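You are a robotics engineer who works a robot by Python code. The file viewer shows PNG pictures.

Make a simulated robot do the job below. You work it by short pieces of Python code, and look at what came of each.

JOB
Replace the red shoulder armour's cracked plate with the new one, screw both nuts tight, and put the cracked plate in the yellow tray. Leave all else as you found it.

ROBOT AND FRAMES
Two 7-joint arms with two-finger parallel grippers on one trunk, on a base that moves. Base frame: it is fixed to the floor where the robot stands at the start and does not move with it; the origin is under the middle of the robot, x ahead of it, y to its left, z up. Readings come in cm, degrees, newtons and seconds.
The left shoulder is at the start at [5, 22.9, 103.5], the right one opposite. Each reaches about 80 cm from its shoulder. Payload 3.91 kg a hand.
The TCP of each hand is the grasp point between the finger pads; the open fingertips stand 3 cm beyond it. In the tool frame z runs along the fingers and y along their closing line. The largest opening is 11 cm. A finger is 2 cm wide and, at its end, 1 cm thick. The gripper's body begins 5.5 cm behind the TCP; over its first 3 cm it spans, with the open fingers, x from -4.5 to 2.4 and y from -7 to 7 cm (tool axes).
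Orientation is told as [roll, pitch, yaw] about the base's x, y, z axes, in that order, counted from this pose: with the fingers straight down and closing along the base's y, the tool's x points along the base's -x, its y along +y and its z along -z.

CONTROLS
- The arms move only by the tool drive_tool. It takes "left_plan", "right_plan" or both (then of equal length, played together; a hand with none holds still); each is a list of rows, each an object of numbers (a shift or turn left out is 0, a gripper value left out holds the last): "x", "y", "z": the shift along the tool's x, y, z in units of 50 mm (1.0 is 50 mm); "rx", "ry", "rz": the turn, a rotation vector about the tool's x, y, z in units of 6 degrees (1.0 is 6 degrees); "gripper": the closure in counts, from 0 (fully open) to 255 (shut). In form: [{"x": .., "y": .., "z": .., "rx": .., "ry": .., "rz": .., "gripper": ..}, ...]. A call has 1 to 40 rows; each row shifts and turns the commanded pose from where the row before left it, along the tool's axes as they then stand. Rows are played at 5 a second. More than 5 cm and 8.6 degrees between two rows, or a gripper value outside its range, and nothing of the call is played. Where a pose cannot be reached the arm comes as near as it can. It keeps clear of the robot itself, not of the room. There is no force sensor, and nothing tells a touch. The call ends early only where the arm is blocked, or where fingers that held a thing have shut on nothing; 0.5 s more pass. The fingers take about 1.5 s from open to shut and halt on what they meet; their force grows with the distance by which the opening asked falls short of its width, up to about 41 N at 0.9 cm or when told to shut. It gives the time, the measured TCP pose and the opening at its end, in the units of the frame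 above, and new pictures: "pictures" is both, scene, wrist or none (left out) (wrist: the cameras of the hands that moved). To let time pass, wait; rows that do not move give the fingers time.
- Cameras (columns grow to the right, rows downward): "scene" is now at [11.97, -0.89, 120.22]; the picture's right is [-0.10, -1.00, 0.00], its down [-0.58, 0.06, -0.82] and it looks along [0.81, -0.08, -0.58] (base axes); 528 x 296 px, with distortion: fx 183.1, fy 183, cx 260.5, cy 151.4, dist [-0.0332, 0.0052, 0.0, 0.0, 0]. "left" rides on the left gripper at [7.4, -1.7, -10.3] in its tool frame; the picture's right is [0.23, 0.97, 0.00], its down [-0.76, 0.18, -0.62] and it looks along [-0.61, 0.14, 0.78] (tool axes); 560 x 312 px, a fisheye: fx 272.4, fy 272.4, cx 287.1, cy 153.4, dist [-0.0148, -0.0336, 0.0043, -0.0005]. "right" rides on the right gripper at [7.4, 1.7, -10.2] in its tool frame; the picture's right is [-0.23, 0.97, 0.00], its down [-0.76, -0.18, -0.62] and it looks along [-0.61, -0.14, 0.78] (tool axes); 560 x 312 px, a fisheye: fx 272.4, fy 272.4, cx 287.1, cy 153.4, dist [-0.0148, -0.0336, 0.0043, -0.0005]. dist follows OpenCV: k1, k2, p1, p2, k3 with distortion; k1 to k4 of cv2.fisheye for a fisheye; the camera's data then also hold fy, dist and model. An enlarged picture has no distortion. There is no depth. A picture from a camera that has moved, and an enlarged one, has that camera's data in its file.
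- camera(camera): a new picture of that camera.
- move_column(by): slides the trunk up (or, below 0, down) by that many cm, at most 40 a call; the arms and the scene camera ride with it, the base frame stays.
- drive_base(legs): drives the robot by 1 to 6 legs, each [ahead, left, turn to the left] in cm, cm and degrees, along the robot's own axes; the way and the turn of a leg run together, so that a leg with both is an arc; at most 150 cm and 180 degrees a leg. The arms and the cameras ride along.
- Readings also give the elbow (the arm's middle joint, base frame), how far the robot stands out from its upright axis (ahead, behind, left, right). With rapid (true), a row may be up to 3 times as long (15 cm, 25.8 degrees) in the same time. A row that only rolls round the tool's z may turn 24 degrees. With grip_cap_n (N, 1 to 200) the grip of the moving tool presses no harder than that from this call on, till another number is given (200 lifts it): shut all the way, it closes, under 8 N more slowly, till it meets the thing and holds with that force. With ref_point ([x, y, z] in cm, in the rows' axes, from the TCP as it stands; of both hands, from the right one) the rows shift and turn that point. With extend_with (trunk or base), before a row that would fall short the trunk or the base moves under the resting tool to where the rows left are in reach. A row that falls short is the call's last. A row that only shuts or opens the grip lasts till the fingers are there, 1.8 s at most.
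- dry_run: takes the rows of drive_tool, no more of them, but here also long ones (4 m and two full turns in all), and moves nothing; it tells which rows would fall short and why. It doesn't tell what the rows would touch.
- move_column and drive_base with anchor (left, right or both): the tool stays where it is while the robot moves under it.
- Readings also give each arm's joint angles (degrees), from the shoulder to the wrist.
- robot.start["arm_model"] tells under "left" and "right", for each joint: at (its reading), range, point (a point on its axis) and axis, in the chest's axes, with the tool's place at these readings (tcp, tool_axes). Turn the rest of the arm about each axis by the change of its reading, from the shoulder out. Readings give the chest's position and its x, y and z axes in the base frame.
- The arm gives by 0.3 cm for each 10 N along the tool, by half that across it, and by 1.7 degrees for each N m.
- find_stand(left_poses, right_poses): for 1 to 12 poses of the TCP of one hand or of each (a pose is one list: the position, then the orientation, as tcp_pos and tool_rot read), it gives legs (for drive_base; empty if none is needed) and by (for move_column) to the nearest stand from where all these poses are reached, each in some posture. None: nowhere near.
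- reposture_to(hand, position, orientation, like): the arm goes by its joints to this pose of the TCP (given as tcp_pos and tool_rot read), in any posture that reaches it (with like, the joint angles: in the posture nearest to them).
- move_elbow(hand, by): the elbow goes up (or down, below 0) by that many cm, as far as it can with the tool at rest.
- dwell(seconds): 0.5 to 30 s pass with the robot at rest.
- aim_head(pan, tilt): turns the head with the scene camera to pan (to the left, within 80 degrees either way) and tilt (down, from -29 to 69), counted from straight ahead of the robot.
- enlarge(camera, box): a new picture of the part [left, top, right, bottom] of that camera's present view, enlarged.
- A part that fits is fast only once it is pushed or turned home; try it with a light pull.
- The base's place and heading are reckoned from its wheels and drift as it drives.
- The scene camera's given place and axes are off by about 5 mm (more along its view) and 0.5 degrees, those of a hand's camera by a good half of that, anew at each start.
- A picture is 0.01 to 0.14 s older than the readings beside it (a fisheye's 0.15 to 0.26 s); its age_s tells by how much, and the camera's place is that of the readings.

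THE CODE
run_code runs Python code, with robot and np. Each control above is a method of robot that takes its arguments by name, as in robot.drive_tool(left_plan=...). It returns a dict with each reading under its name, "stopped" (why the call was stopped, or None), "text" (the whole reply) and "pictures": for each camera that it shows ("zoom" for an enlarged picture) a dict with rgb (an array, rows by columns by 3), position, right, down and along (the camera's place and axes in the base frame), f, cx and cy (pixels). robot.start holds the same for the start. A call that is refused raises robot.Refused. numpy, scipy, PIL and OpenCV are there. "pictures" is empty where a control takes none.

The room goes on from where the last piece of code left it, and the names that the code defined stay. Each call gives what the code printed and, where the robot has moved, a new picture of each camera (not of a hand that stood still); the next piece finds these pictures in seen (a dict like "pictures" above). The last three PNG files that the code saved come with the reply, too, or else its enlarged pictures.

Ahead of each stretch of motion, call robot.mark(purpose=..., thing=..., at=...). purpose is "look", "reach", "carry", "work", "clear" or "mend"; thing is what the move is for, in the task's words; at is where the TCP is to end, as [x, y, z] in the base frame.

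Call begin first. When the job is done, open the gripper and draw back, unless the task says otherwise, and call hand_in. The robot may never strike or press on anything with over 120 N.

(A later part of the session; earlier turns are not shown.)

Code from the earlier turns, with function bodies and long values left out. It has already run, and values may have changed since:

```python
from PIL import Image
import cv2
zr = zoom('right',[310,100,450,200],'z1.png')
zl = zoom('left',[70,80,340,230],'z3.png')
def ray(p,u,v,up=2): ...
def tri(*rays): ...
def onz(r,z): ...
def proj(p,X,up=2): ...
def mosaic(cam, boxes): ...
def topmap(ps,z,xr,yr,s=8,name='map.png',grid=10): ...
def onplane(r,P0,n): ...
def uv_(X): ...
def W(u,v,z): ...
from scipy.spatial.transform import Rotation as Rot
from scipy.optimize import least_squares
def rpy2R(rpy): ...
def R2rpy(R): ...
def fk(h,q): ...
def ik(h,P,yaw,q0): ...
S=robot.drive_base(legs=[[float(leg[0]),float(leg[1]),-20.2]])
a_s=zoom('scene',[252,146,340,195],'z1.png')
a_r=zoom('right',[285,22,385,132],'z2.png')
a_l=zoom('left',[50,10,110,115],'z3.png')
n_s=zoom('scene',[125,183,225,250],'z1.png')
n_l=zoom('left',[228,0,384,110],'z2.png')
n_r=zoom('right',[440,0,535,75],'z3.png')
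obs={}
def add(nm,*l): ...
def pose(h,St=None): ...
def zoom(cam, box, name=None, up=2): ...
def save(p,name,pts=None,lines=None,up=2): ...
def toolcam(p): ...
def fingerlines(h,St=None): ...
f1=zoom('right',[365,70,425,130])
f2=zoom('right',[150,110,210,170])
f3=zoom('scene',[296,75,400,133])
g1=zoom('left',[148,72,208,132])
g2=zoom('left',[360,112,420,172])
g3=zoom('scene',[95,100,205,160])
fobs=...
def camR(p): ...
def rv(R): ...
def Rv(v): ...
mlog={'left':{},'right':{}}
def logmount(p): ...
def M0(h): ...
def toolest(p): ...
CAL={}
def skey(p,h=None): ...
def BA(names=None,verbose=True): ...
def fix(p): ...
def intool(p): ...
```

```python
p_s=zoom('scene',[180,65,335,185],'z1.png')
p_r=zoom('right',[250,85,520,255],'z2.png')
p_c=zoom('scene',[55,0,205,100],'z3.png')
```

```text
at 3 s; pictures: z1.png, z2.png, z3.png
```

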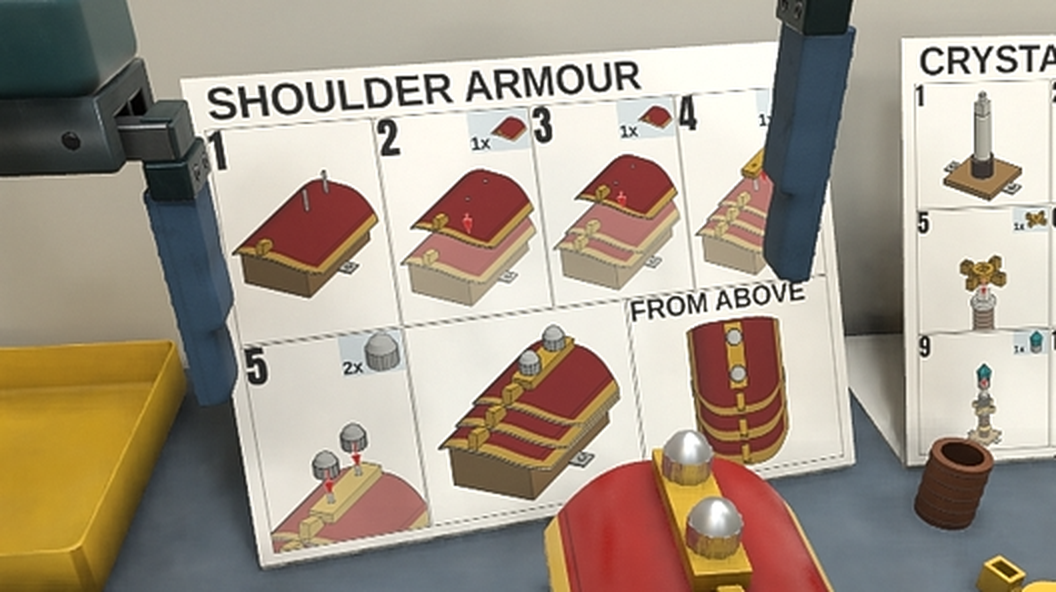

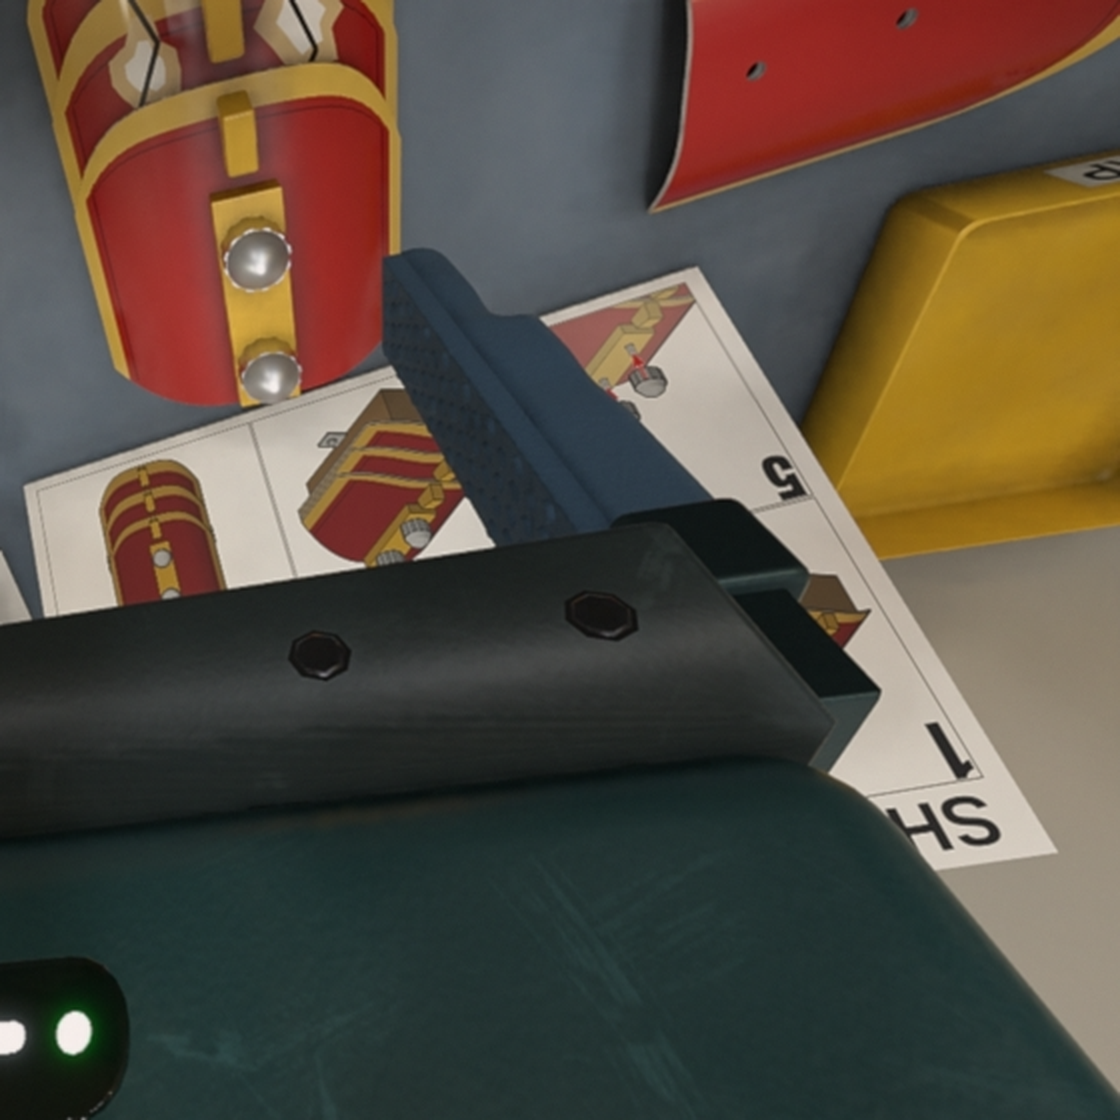

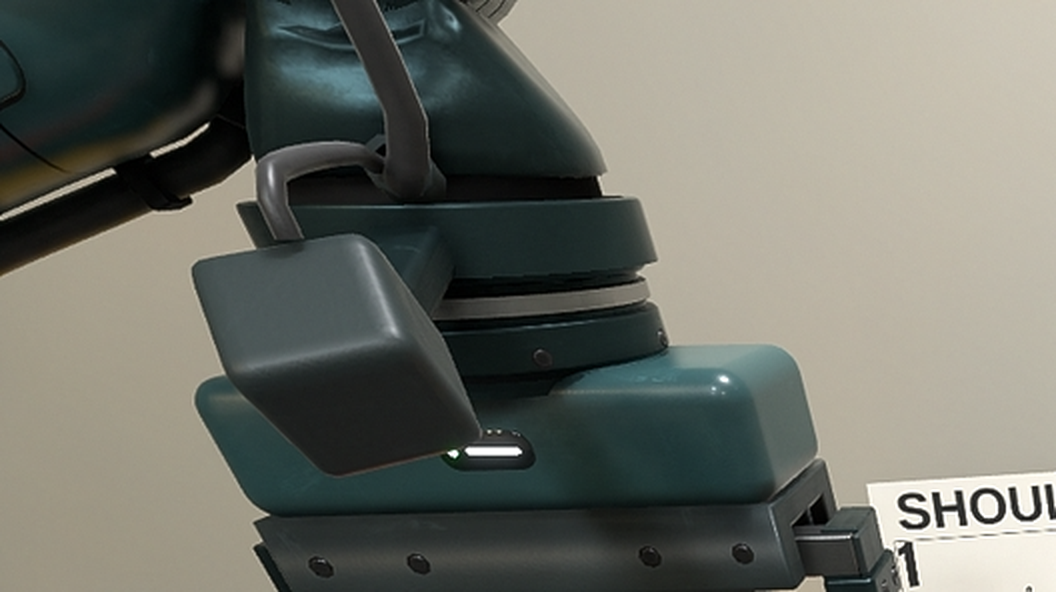

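```python
add('posterTL',(p_s,180,79),(p_r,1057,852)); add('posterBL',(p_s,262,566),(p_r,697,267)); add('posterBR',(p_s,856,463),(p_r,24,486))
add('trayFR',(p_s,78,547),(p_r,963,228))
BA()
X=CAL['X']; n=np.cross(X['posterBR']-X['posterBL'],X['posterTL']-X['posterBL']); n/=np.linalg.norm(n)
for z in (99,102,105,107): print(z,'dist from nut2 axis',abs((np.r_[X['nut2ring'][:2],z]-X['posterBL'])@n)/np.hypot(*n[:2]))
# camera housing: box behind the lens; back face centre on the optical axis
pl=fix(g1); print('housing back', tri(ray(fix(p_c),298,303),(pl['position'],-pl['along'])), pl['position'], pl['along'])
Xb=tri(ray(fix(p_c),298,303),(pl['position'],-pl['along']))[0]; Pl,Rl=pose('left')
for px in [(193,264),(365,234),(402,337),(226,374)]: print(Rl.T@(onplane(ray(fix(p_c),*px),Xb,pl['along'])-Pl))

CMD={h:pose(h) for h in('left','right')}
def cnt(g): return float(np.clip(255*(1-g/11.0),0,255))
def yawR(y): return rpy2R([0,0,y])
def rows_from(h,poses,grips=None,start=None):
    P,R=start or CMD[h]; rows=[]
    for i,(P2,R2) in enumerate(poses):
        d=R.T@(P2-P)/5; w=rv(R.T@R2)/6
        r={k:float(v) for k,v in zip(('x','y','z','rx','ry','rz'),np.r_[d,w]) if abs(v)>1e-7}
        if grips is not None and grips[i] is not None: r['gripper']=grips[i]
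        if not r: r={'x':0.0}
        rows.append(r); P,R=P2,R2
    return rows
def ease(n,a=0.3):
    t=(np.arange(n)+0.5)/n; v=np.minimum(1,np.minimum(t,1-t)/a); return np.cumsum(v)/v.sum()
def path(h,pts,dyaw,n,rad=3.0,yawspan=(0,1),a=0.3,start=None):
    # smooth path through pts (corners rounded by rad), yaw change dyaw about vertical
    P,R=start or CMD[h]; K=[P]+[np.array(p,float) for p in pts]; C=[K[0]]
    for i in range(1,len(K)-1):
        d1=K[i-1]-K[i]; d2=K[i+1]-K[i]; l1=np.linalg.norm(d1); l2=np.linalg.norm(d2)
        A=K[i]+d1/l1*min(rad,l1/2); B=K[i]+d2/l2*min(rad,l2/2)
        C+=[(1-t)**2*A+2*t*(1-t)*K[i]+t*t*B for t in np.linspace(0,1,12)]
    C=np.array(C+[K[-1]]); L=np.r_[0,np.cumsum(np.linalg.norm(np.diff(C,axis=0),axis=1)+1e-9)]
    out=[]
    for s in ease(n,a):
        f=np.clip((s-yawspan[0])/(yawspan[1]-yawspan[0]),0,1)
        out.append((np.array([np.interp(s*L[-1],L,C[:,k]) for k in range(3)]),Rv([0,0,dyaw*f])@R))
    return out
N1=X['nut1ring'].copy(); N2=X['nut2ring'].copy()
pp=path('right',[np.r_[N1[:2],101],np.r_[N1[:2],93.6]],-275,40,a=0.1)
print(robot.dry_run(right_plan=rows_from('right',pp))['text'])
pp=path('right',[np.r_[N1[:2],101],np.r_[N1[:2],93.6]],-300,40,a=0.1)
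print(robot.dry_run(right_plan=rows_from('right',pp))['text'])
```

```text
cost 19.608624760239337 243 max 2.20149034480335
mount [[ 0.14  0.02  0.27 -0.01  0.14 -0.16]
 [-0.06  0.28 -0.03  0.02 -0.18 -0.05]
 [-0.23 -0.16  0.19 -0.05 -0.1  -0.05]] 
sd [[0.06 0.05 0.06 0.13 0.22 0.1 ]
 [0.06 0.04 0.06 0.12 0.2  0.1 ]
 [0.08 0.12 0.07 0.21 0.12 0.08]] fg [0.97 0.08 3.  ]
barFL [64.96 -5.38 90.38] [62.82 17.38 90.38] [0.07 0.06 0.1 ]
barFR [64.06 -7.99 90.35] [62.87 14.62 90.35] [0.07 0.06 0.1 ]
barBL [74.34 -8.69 90.32] [72.77 17.52 90.32] [0.09 0.07 0.12]
tab3FL [61.72 -5.09 90.92] [59.68 16.54 90.92] [0.07 0.06 0.1 ]
tab3FR [61.33 -6.18 90.87] [59.69 15.38 90.87] [0.07 0.06 0.1 ]
nut1ring [66.51 -7.39 91.8 ] [64.97 16.03 91.8 ] [0.07 0.06 0.1 ]
nut2ring [71.77 -9.25 91.78] [70.55 16.11 91.78] [0.08 0.07 0.11]
hole1 [75.11 19.6  84.21] [63.72 44.33 84.21] [0.11 0.07 0.16]
hole2 [73.91 14.12 84.2 ] [64.49 38.78 84.2 ] [0.11 0.06 0.14]
goldcornerRear [66.89 13.62 81.19] [58.07 35.88 81.19] [0.1  0.06 0.15]
goldcornerFront [69.73 26.62 81.36] [56.25 49.06 81.36] [0.11 0.09 0.18]
cornerRear [66.23 14.08 80.26] [57.29 36.09 80.26] [0.1  0.06 0.15]
cornerFront [68.85 26.24 80.21] [55.55 48.4  80.21] [0.11 0.09 0.18]
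ntabFnear [76.55 28.85 85.97] [61.87 53.51 85.97] [0.13 0.1  0.17]
ntabFfar [77.61 28.67 86.02] [62.94 53.7  86.02] [0.14 0.1  0.18]
ntabBnear [76.05 26.57 85.31] [62.2  51.2  85.31] [0.13 0.09 0.17]
posterTL [100.31   9.86 106.32] [ 90.74  43.89 106.32] [0.24 0.08 0.15]
posterBL [85.33 12.54 80.49] [75.75 41.23 80.49] [0.19 0.08 0.22]
posterBR [ 77.71 -28.67  80.47] [82.83 -0.07 80.47] [0.22 0.24 0.31]
trayFR [87.21 22.09 84.27] [74.22 50.84 84.27] [0.2  0.11 0.21]
99 dist from nut2 axis 20.287522349289702
102 dist from nut2 axis 22.05584656544135
105 dist from nut2 axis 23.824170781593
107 dist from nut2 axis 25.003053592360764
housing back (array([ 61.81,  19.57, 118.55]), [0.08, 0.08]) [ 63.42  19.46 116.45] [ 0.62 -0.07 -0.78]
[  8.61  -0.92 -12.7 ]
[  7.75  -2.86 -13.  ]
[  9.14  -3.59 -11.8 ]
[ 10.01  -1.64 -11.48]
every row is in reach
every row is in reach
at 3 s; pictures: scene
```

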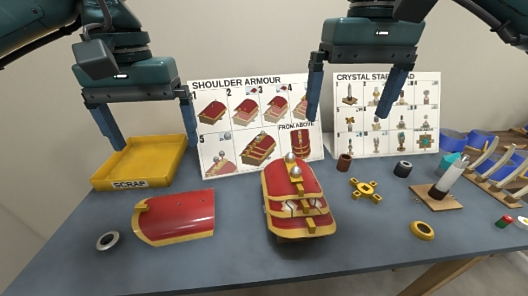

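```python
LOG=[]
def show(h):
    P,R=pose(h); Pc,Rc=CMD[h]
    print(f"t={S['time_s']} {h} P",P,'uv',uv_(P)[:2],'rot',S[h+'_tool_rot'],'gap',S[h+'_finger_gap'],'| err',P-Pc,rv(R@Rc.T),'| q',S[h+'_joint angles'],'chest',S['chest position'],'stopped',S['stopped'])
def go(h,poses,grips=None,other=None,**kw):
    global S
    plans={h+'_plan':rows_from(h,poses,grips)}
    if other: plans[other[0]+'_plan']=rows_from(*other)
    S=robot.drive_tool(**plans,**kw)
    CMD[h]=poses[-1]
    if other: CMD[other[0]]=other[1][-1]
    for k in [h]+([other[0]] if other else []):
        LOG.append((k,CMD[k],pose(k),S[k+'_joint angles'],S[k+'_finger_gap'],S['time_s'])); show(k)
    if S['stopped']:
        print(S['text']); raise RuntimeError('stopped')
    return S
def gl(n,g,at=0): return [g if i==at else None for i in range(n)]
robot.mark(purpose='reach',thing='front nut',at=[float(N1[0]),float(N1[1]),93.65])
try:
    pp=path('right',[np.r_[N1[:2],100],np.r_[N1[:2],97.3]],-270,16,a=0.2)
    go('right',pp,gl(16,cnt(3.8)))
except robot.Refused as e:
    print('refused',e)
```

```text
refused row 2 steps farther than a row can; nothing moved
at 3 s; pictures: scene
```

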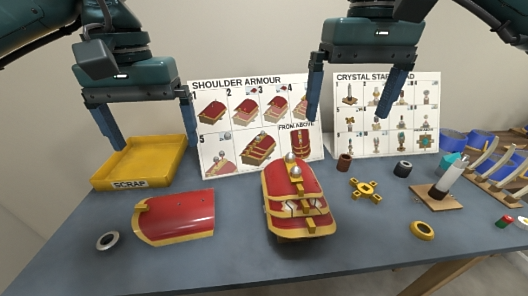

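```python
pp=path('right',[np.r_[N1[:2],100],np.r_[N1[:2],97.3]],-270,20,a=0.2)
go('right',pp,gl(20,cnt(3.8)),rapid=True)
def circ(C,r,n=48): t=np.linspace(0,2*np.pi,n+1); return np.array(C)+r*np.stack([np.cos(t),np.sin(t),0*t],1)
def boxaround(cam,Xs,m=10,St=None):
    p=robot.camera(camera=cam)['pictures'][cam]; q=proj(p,np.array(Xs),1); h,w=p['rgb'].shape[:2]
    return [max(0,q[:,0].min()-m),max(0,q[:,1].min()-m),min(w,q[:,0].max()+m),min(h,q[:,1].max()+m)]
b1=zoom('right',[180,20,400,160])
save(fix(b1),'z1.png',pts=[X[k] for k in ('barFL','barFR','barBL','tab3FL','tab3FR')],lines=[circ(N1,1.3),circ(N2,1.3)]+fingerlines('right'))
b2=zoom('scene',[252,136,340,195]); save(fix(b2),'z2.png',lines=fingerlines('right'))
```

```text
t=7.2 right P [66.4  -7.4  97.34] uv [64.87 15.98] rot [0.1, -0.1, 70.2] gap 3.78 | err [-0.11 -0.01  0.04] [ 0.13  0.06 -0.2 ] | q [138.3, 24.7, -129.7, 100.5, -48.1, 72.2, 143.3] chest [29.41, 18.64, 103.5] stopped None
at 7 s; pictures: scene, right, z1.png, z2.png
```

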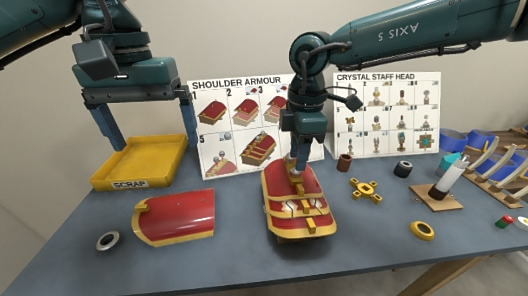

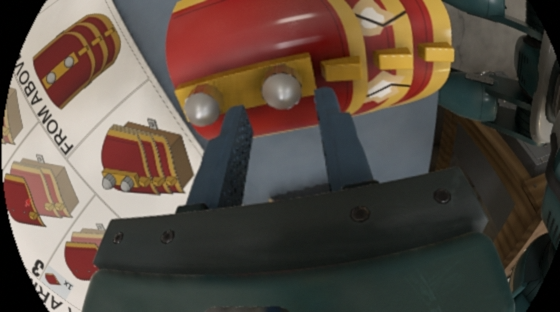

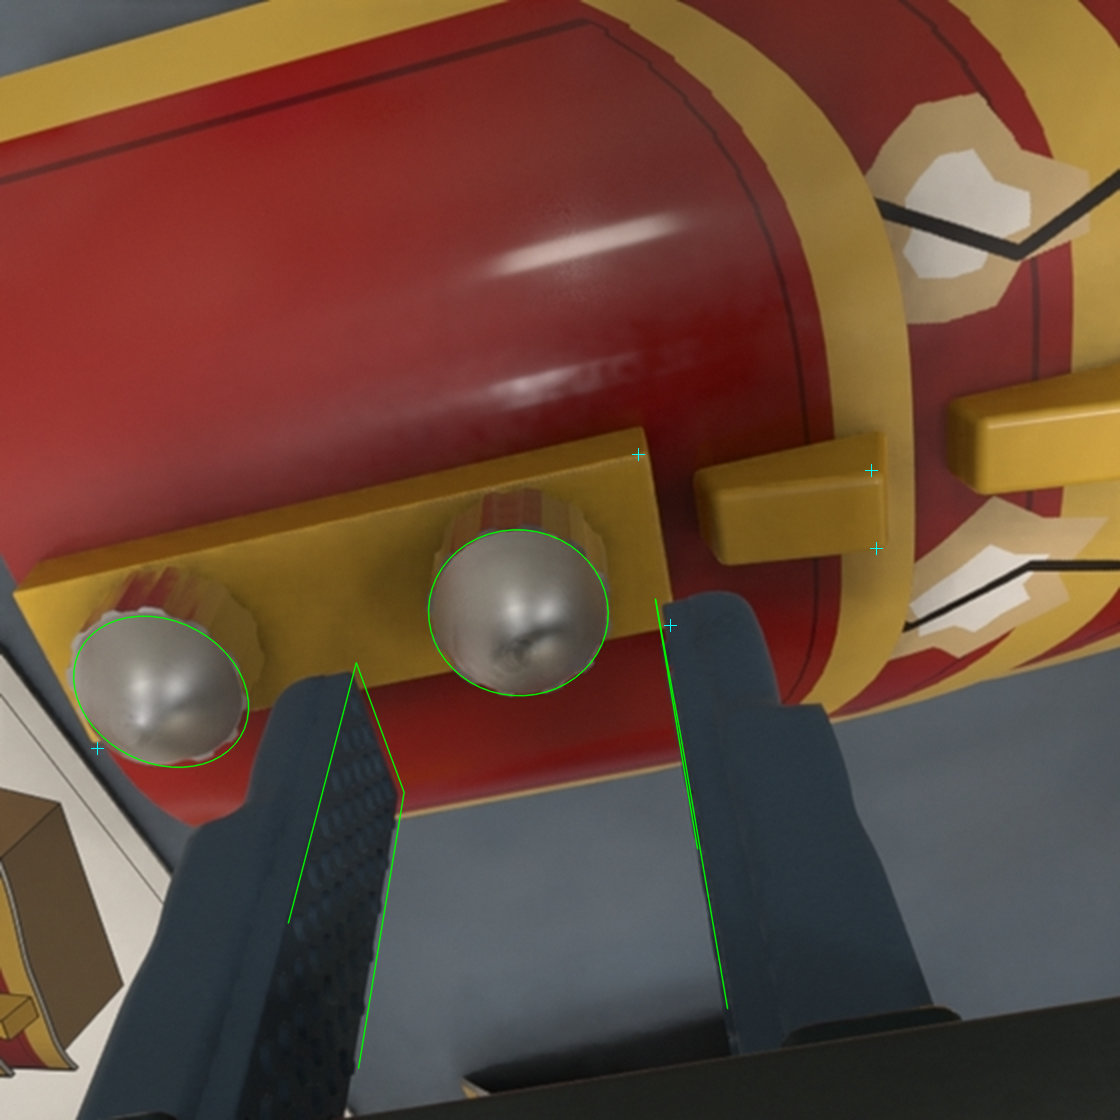

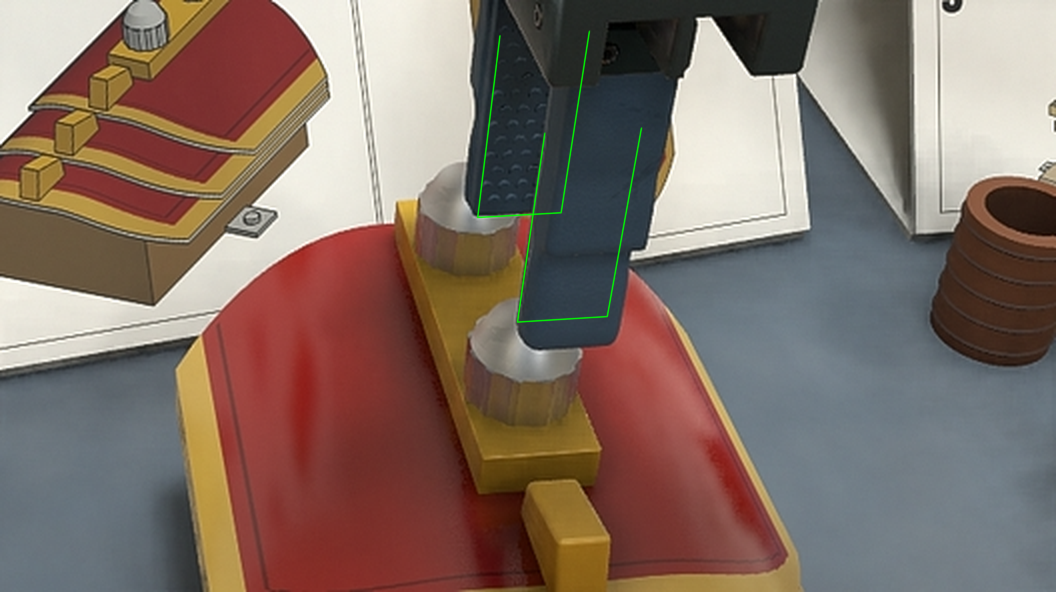

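```python
add('barFR',(b1,646,452),(b2,601,449)); add('barFL',(b2,480,456)); add('barBL',(b1,97,745),(b2,396,202)); add('barBR',(b1,14,592),(a_r,497,1076))
add('nut1ring',(b1,519,611)); add('nut2ring',(b1,158,686))
add('crackL',(b1,1030,567),(a_l,755,133)); add('crackRback',(b1,878,207),(a_r,185,145))
fobs+=[(b1,'right',1,-1,351,672),(b1,'right',-1,-1,400,797),(b1,'right',1,1,663,605),(b2,'right',-1,-1,479,215)]
BA()
X=CAL['X']
b3=zoom('right',[250,55,310,115]); save(fix(b3),'z1.png',lines=[circ(X['nut1ring'],1.3),circ(X['nut1ring']-[0,0,1.4],1.3)])
print(robot.dry_run(right_plan=[{'z':3.65/5,'rz':15/6}]+[{'rz':-20/6}]*16)['text'])
```

```text
cost 30.224816948746884 300 max 2.550078823972638
mount [[ 0.13  0.03  0.27  0.    0.18 -0.12]
 [-0.03  0.28  0.02  0.03 -0.12 -0.02]
 [-0.25 -0.18  0.18 -0.13 -0.05 -0.04]] 
sd [[0.05 0.04 0.05 0.12 0.17 0.09]
 [0.05 0.04 0.05 0.11 0.15 0.1 ]
 [0.08 0.1  0.06 0.15 0.11 0.07]] fg [0.97 0.07 3.  ]
barFL [64.94 -5.37 90.37] [62.8  17.38 90.37] [0.05 0.04 0.08]
barFR [63.98 -7.97 90.38] [62.8  14.61 90.38] [0.04 0.04 0.07]
barBL [74.32 -8.7  90.28] [72.75 17.49 90.28] [0.05 0.04 0.08]
tab3FL [61.7  -5.09 90.9 ] [59.66 16.53 90.9 ] [0.04 0.04 0.08]
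tab3FR [61.3  -6.18 90.85] [59.66 15.36 90.85] [0.04 0.04 0.08]
nut1ring [66.48 -7.41 91.74] [64.95 16.   91.74] [0.04 0.04 0.07]
nut2ring [71.78 -9.32 91.67] [70.59 16.04 91.67] [0.05 0.04 0.08]
hole1 [75.11 19.6  84.16] [63.72 44.33 84.16] [0.09 0.06 0.12]
hole2 [73.9  14.12 84.15] [64.48 38.77 84.15] [0.08 0.05 0.11]
goldcornerRear [66.87 13.63 81.15] [58.05 35.88 81.15] [0.07 0.05 0.11]
goldcornerFront [69.72 26.63 81.32] [56.24 49.07 81.32] [0.08 0.08 0.15]
cornerRear [66.21 14.09 80.22] [57.28 36.08 80.22] [0.07 0.05 0.12]
cornerFront [68.84 26.26 80.17] [55.54 48.41 80.17] [0.08 0.08 0.14]
ntabFnear [76.56 28.86 85.92] [61.88 53.52 85.92] [0.1  0.09 0.14]
ntabFfar [77.62 28.67 85.96] [62.95 53.71 85.96] [0.11 0.09 0.14]
ntabBnear [76.06 26.58 85.26] [62.2  51.21 85.26] [0.1  0.08 0.14]
posterTL [100.35   9.83 106.26] [ 90.78  43.87 106.26] [0.22 0.07 0.12]
posterBL [85.32 12.53 80.43] [75.75 41.22 80.43] [0.16 0.07 0.18]
posterBR [ 77.65 -28.68  80.43] [82.78 -0.1  80.43] [0.19 0.2  0.26]
trayFR [87.22 22.08 84.2 ] [74.24 50.84 84.2 ] [0.17 0.1  0.17]
barBR [ 73.47 -11.37  90.08] [72.88 14.69 90.08] [0.12 0.05 0.19]
crackL [59.63 -2.17 88.61] [56.71 18.55 88.61] [0.05 0.04 0.08]
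crackRback [59.73 -8.66 88.89] [59.04 12.5  88.89] [0.04 0.04 0.12]
every row is in reach
at 7 s; pictures: scene, z1.png
```

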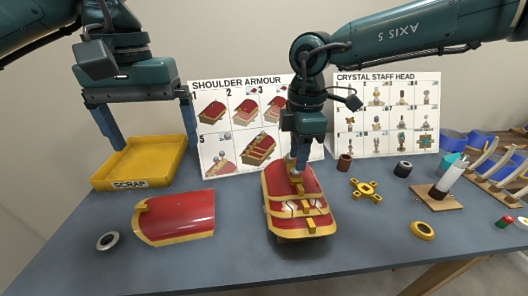

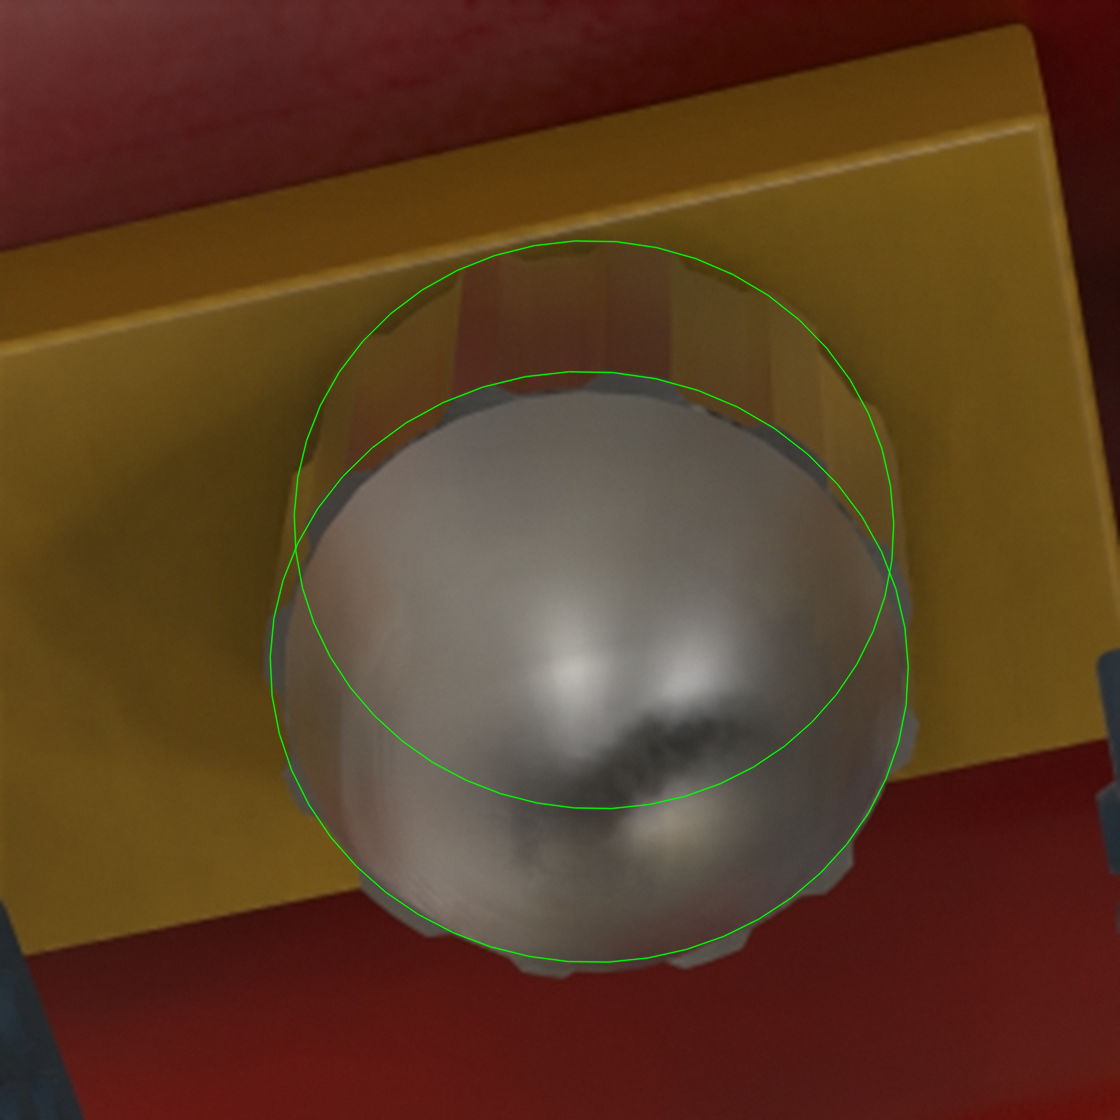

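```python
N1=np.array([66.49,-7.40,91.76]); N2=np.array([71.76,-9.30,91.73])
pp=path('right',[np.r_[N1[:2]+[0.04,0],93.65]],-15,5)
go('right',pp+[pp[-1]],gl(6,255,5))
def nutview(name='z1.png',C=None):
    p=zoom('right',[235,105,335,205])
    save(fix(p),name,lines=[circ(C,1.32)] if C is not None else None); return p
c1=nutview(C=N1)
```

```text
t=9.2 right P [66.44 -7.41 93.66] uv [64.91 15.99] rot [0.1, -0.1, 55.1] gap 2.37 | err [-0.09 -0.01  0.01] [ 0.14  0.03 -0.3 ] | q [137.2, 22.6, -134.4, 102.9, -48.7, 65.3, 158.5] chest [29.41, 18.63, 103.5] stopped None
at 9 s; pictures: scene, right, z1.png
```

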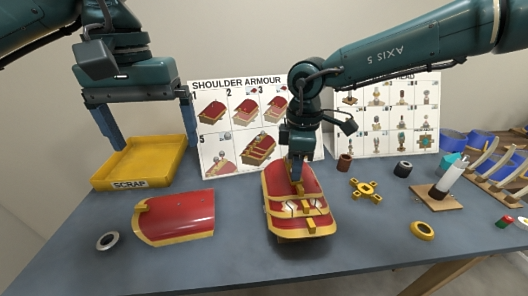

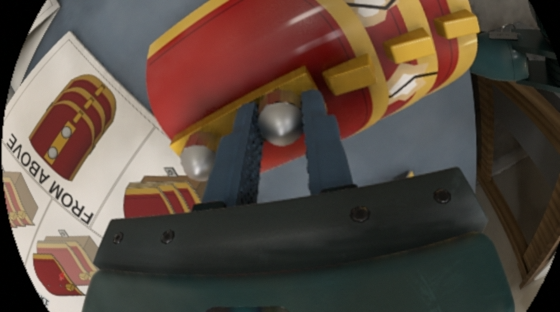

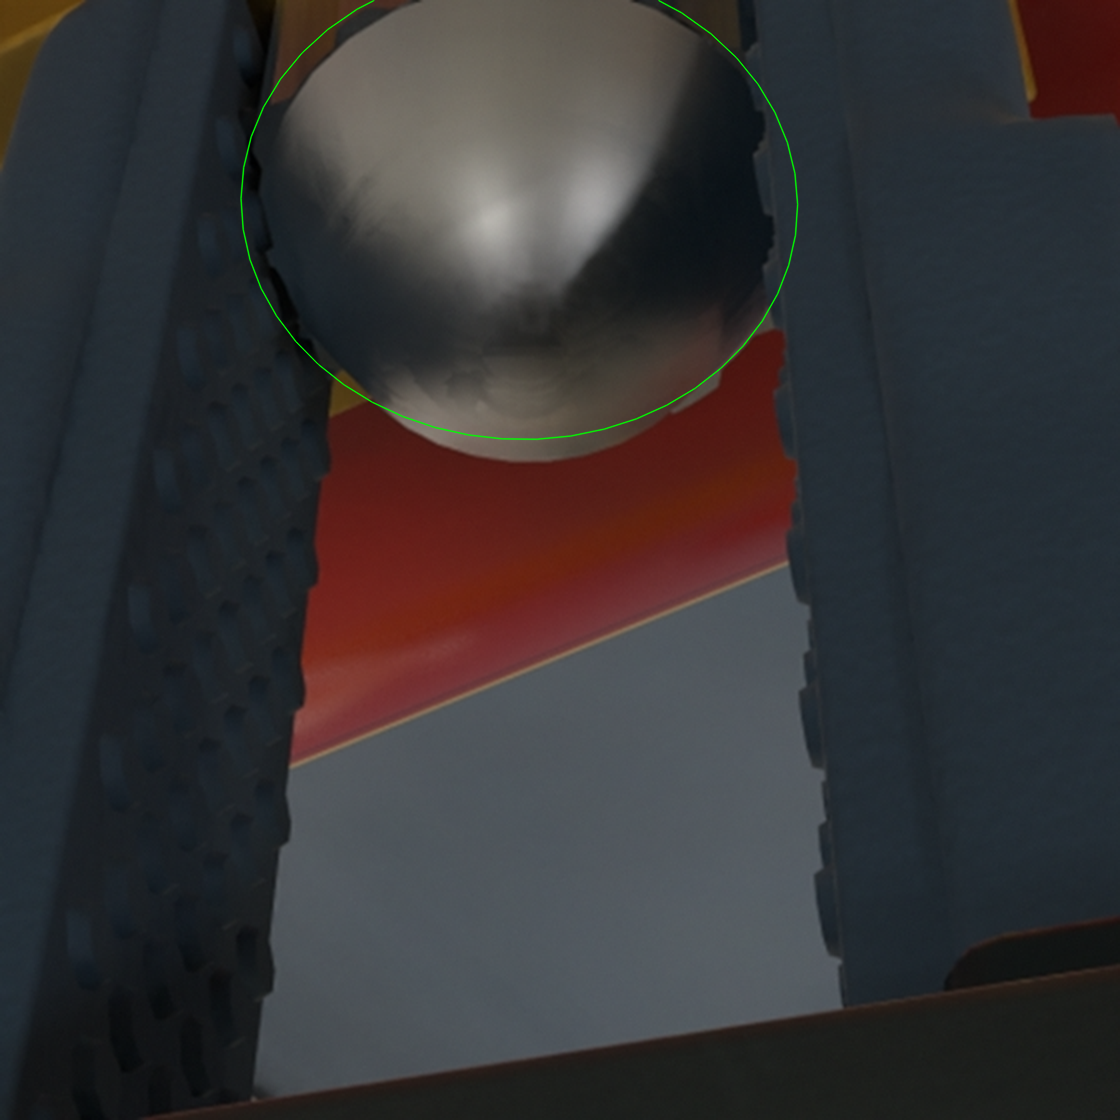

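```python
def nutview(name='z1.png',C=None):
    p=zoom('right',[235,72,325,152])
    if name: save(fix(p),name,lines=[circ(C,1.32)] if C is not None else None)
    return p
def side(ps,name,crop=None):
    ims=[p['rgb'] for p in ps]; h=max(i.shape[0] for i in ims)
    Image.fromarray(np.hstack([np.pad(i,((0,h-i.shape[0]),(0,0),(0,0))) for i in ims])).save(name)
SB=[272,150,316,182]
c1=nutview(None); s1=zoom('scene',SB); l1=zoom('left',[55,45,100,115])
def turn(h,deg,dz=0,step=20,start=None):
    P,R=start or CMD[h]; n=int(np.ceil(abs(deg)/step-1e-9))
    return [(P+[0,0,dz*(i+1)/n],R@Rv([0,0,-deg*(i+1)/n])) for i in range(n)]
robot.mark(purpose='work',thing='front nut: unscrew',at=[float(x) for x in CMD['right'][0]])
go('right',turn('right',105,0.08,step=8.5))
c2=nutview(None); s2=zoom('scene',SB); l2=zoom('left',[55,45,100,115])
side([c1,c2],'z1.png'); side([s1,s2],'z2.png'); side([l1,l2],'z3.png')
```

```text
t=12.2 right P [66.43 -7.41 93.69] uv [64.9  15.98] rot [-0.1, 0.0, 160.6] gap 2.34 | err [-0.1  -0.01 -0.04] [ 0.09 -0.03  0.2 ] | q [122.6, 31.7, -114.2, 102.9, -64.3, 79.1, 62.5] chest [29.5, 18.64, 103.45] stopped None
at 12 s; pictures: scene, right, z1.png, z2.png, z3.png
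```

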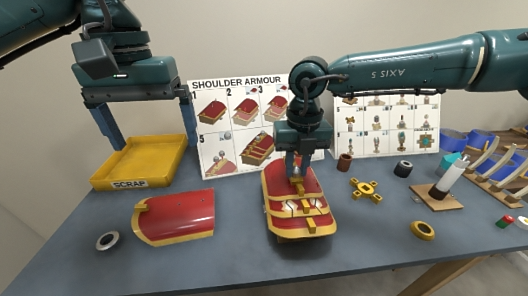

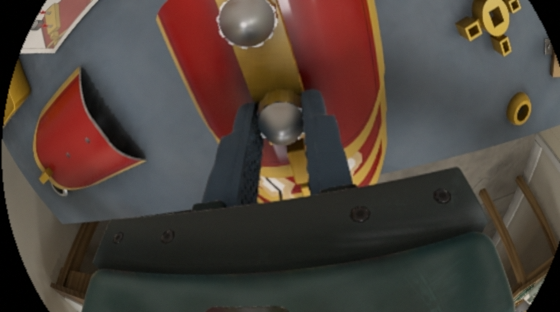

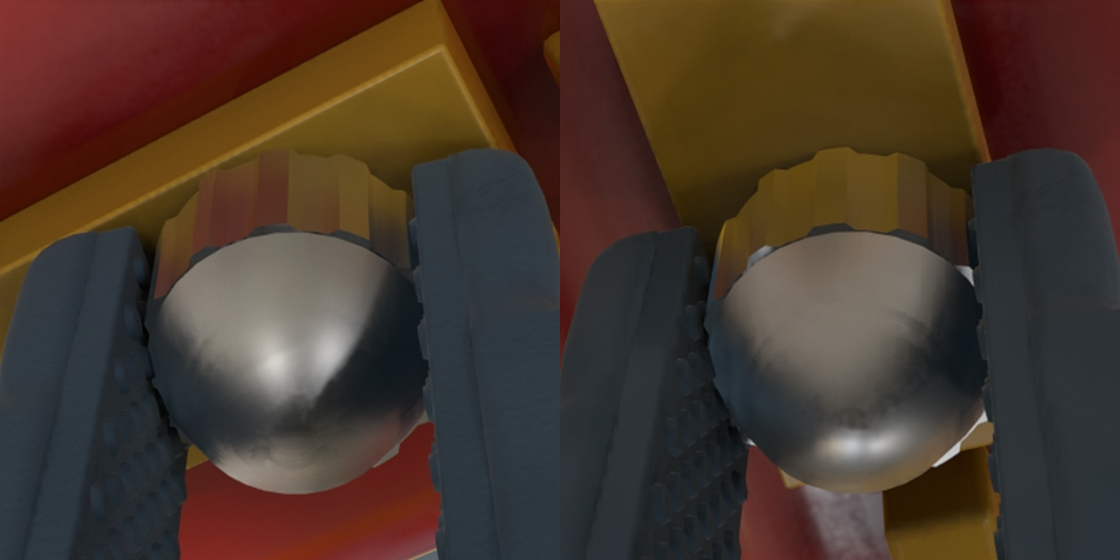

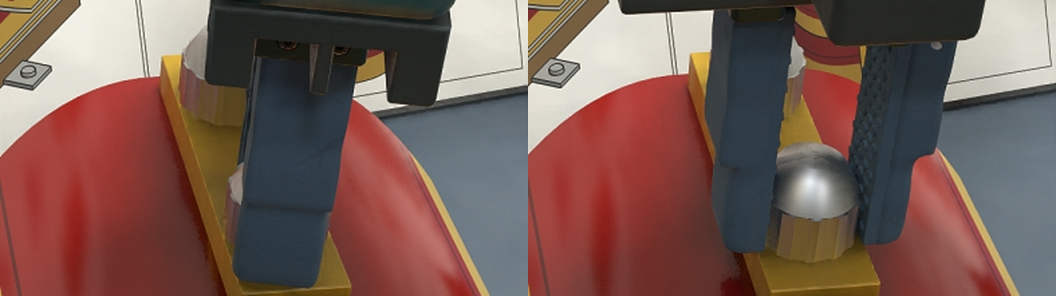

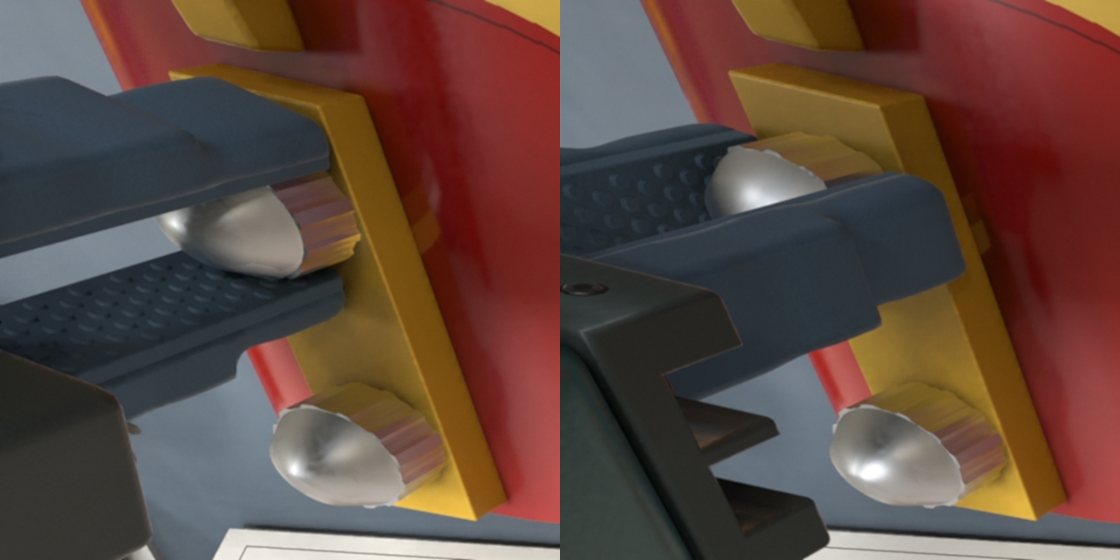

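```python
try:
    go('right',turn('right',215,0.15,step=18))
except robot.Refused as e:
    print('refused',e); go('right',turn('right',215,0.15,step=18),rapid=True)
c3=nutview(None); s3=zoom('scene',SB); l3=zoom('left',[55,45,100,115])
side([c2,c3],'z1.png'); side([s2,s3],'z2.png'); side([l1,l3],'z3.png')
```

```text
t=14.9 right P [66.4  -7.4  93.65] uv [64.87 15.98] rot [-0.2, -0.3, 15.4] gap 2.33 | err [-0.13  0.   -0.23] [-0.11 -0.34 -0.  ] | q [105.9, 35.1, -93.1, 103.1, -76.2, 92.9, -147.1] chest [29.47, 18.5, 103.48] stopped None
at 15 s; pictures: scene, right, z1.png, z2.png, z3.png
```

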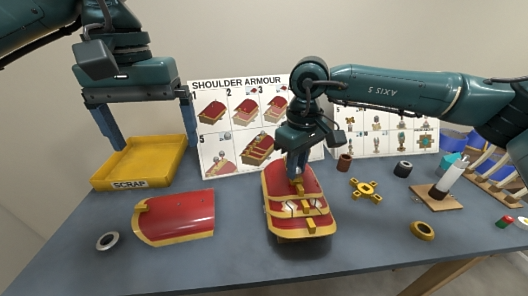

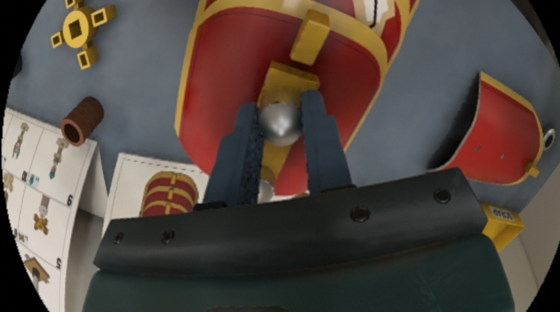

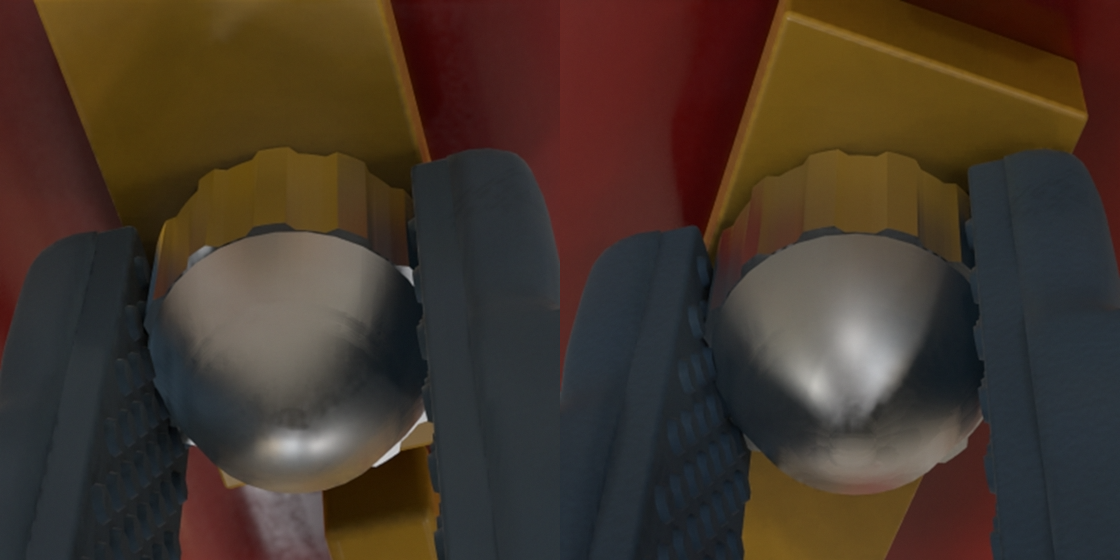

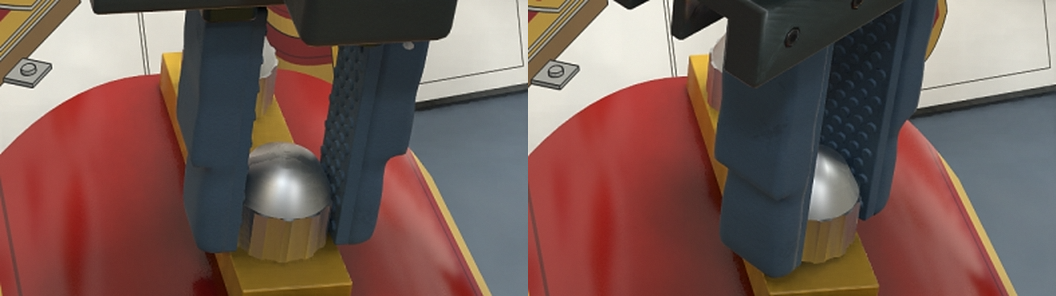

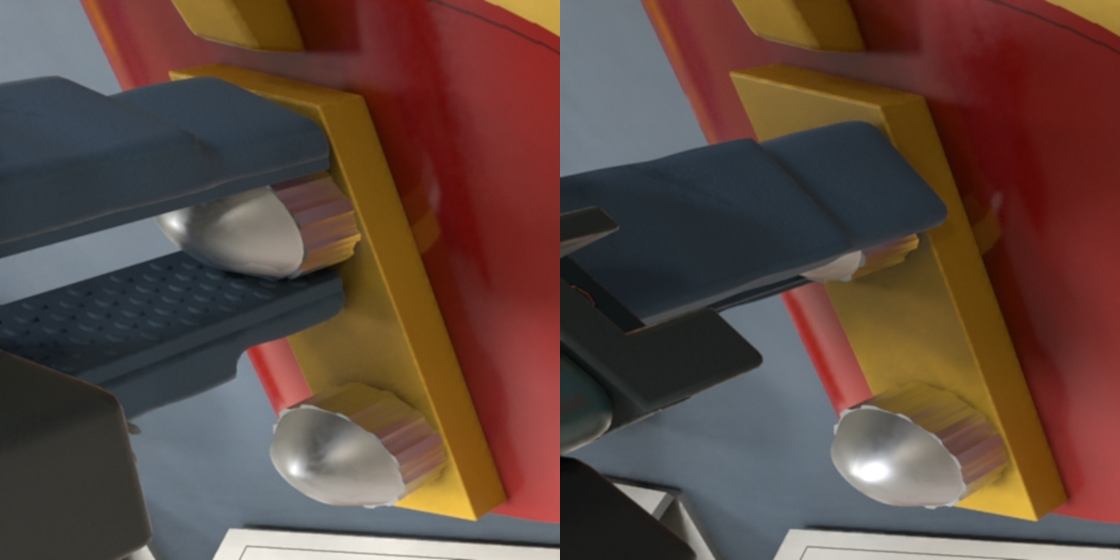

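```python
def ortho(p,C,half=1.7,s=130,yaw=-20.2):
    t=np.arange(-half,half,1/s); A,B=np.meshgrid(t,t); a=np.radians(yaw)
    e1=np.array([np.cos(a),np.sin(a),0]); e2=np.array([-np.sin(a),np.cos(a),0])
    P=np.array(C)-B.ravel()[:,None]*e1-A.ravel()[:,None]*e2
    uv=proj(p,P,1).reshape(A.shape+(2,)).astype(np.float32)
    return cv2.remap(np.ascontiguousarray(p['rgb']),uv[...,0],uv[...,1],cv2.INTER_CUBIC)
def unwrap(p,C,r=1.3,z=(-1.5,0.3),s=3):
    th=np.radians(np.arange(0,360,1/s)); zz=np.arange(z[1],z[0],-1/70); T,Z=np.meshgrid(th,zz)
    P=np.array(C)+np.stack([r*np.cos(T).ravel(),r*np.sin(T).ravel(),Z.ravel()],1)
    uv=proj(p,P,1).reshape(T.shape+(2,)).astype(np.float32)
    return cv2.remap(np.ascontiguousarray(p['rgb']),uv[...,0],uv[...,1],cv2.INTER_CUBIC)
def gam(im,g=0.7): return (255*(im/255.)**g).astype(np.uint8)
ims=[gam(ortho(fix(p),N1)) for p in (b3,c1,c2,c3)]
Image.fromarray(np.vstack([np.hstack(ims[:2]),np.hstack(ims[2:])])).save('z1.png')
Image.fromarray(np.vstack([unwrap(fix(p),N1,s=5)[:,200:1250] for p in (a_s,b2,s2,s3)])).save('z2.png')
Image.fromarray(np.vstack([unwrap(fix(p),N1,s=5)[:,0:1000] for p in (a_l,l1,l2,l3)])).save('z3.png')
```

```text
at 15 s; pictures: z1.png, z2.png, z3.png
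```

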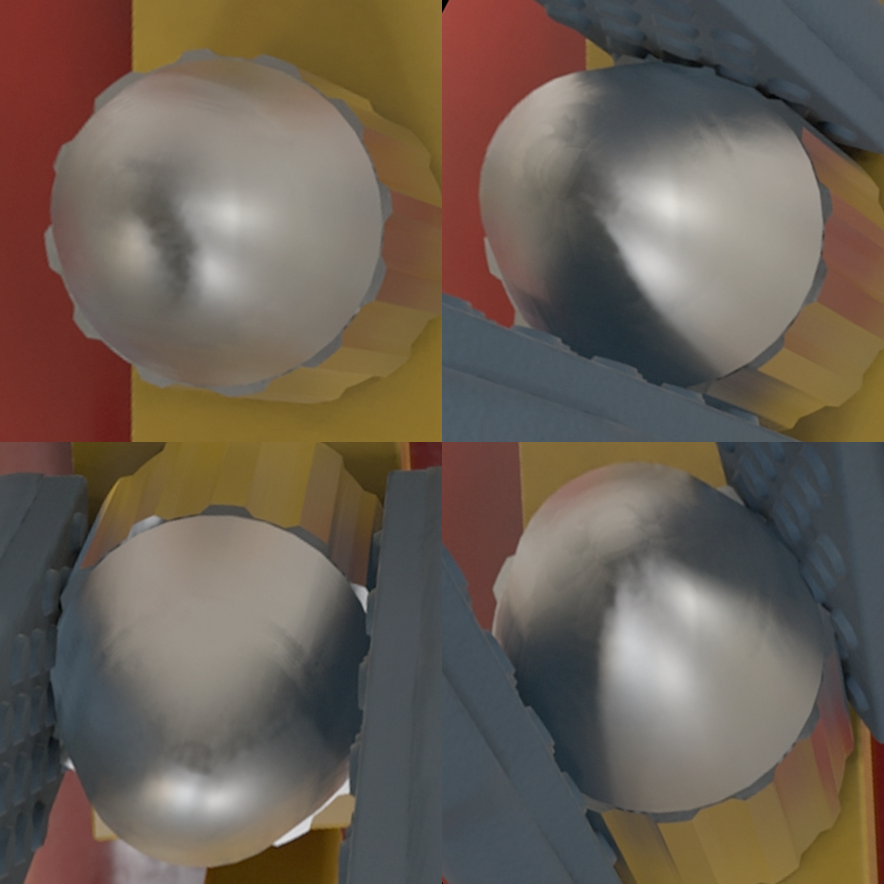

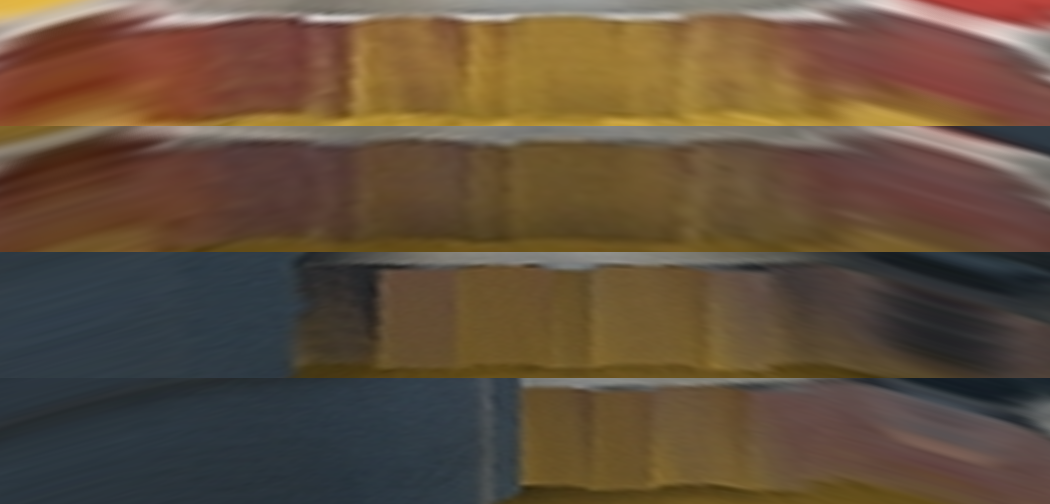

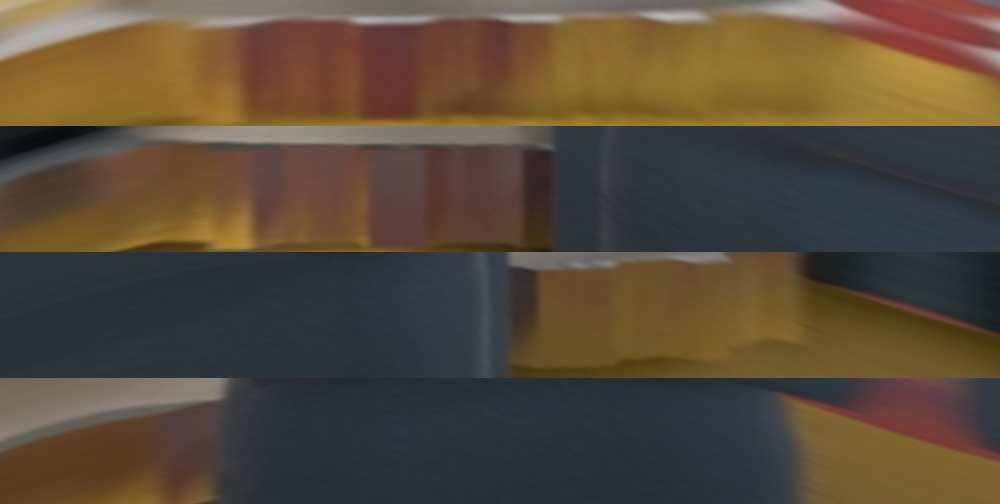

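```python
def stroke(h,back,fwd,z0,pull,g_open=3.6,step=20):
    P,R=CMD[h]; poses=[(P,R)]; grips=[cnt(g_open)]
    t=turn(h,back,z0-P[2],step=23,start=poses[-1]); poses+=t; grips+=[None]*len(t)
    poses+=[poses[-1]]*2; grips+=[None,255]
    t=turn(h,fwd,pull,step=step,start=poses[-1]); poses+=t; grips+=[None]*len(t)
    return go(h,poses,grips)
stroke('right',-315,315,93.68,0.25)
c4=nutview(None); s4=zoom('scene',SB); l4=zoom('left',[55,45,100,115])
side([c3,c4],'z1.png'); side([s3,s4],'z2.png'); side([l3,l4],'z3.png')
```

```text
t=22.6 right P [66.5  -7.48 93.86] uv [64.99 15.94] rot [-0.3, -0.2, 15.3] gap 2.32 | err [-0.03 -0.08 -0.07] [-0.24 -0.27 -0.1 ] | q [106.1, 35.0, -93.0, 102.9, -76.0, 93.2, -147.0] chest [29.49, 18.65, 103.33] stopped None
at 23 s; pictures: scene, z1.png, z2.png, z3.png
```

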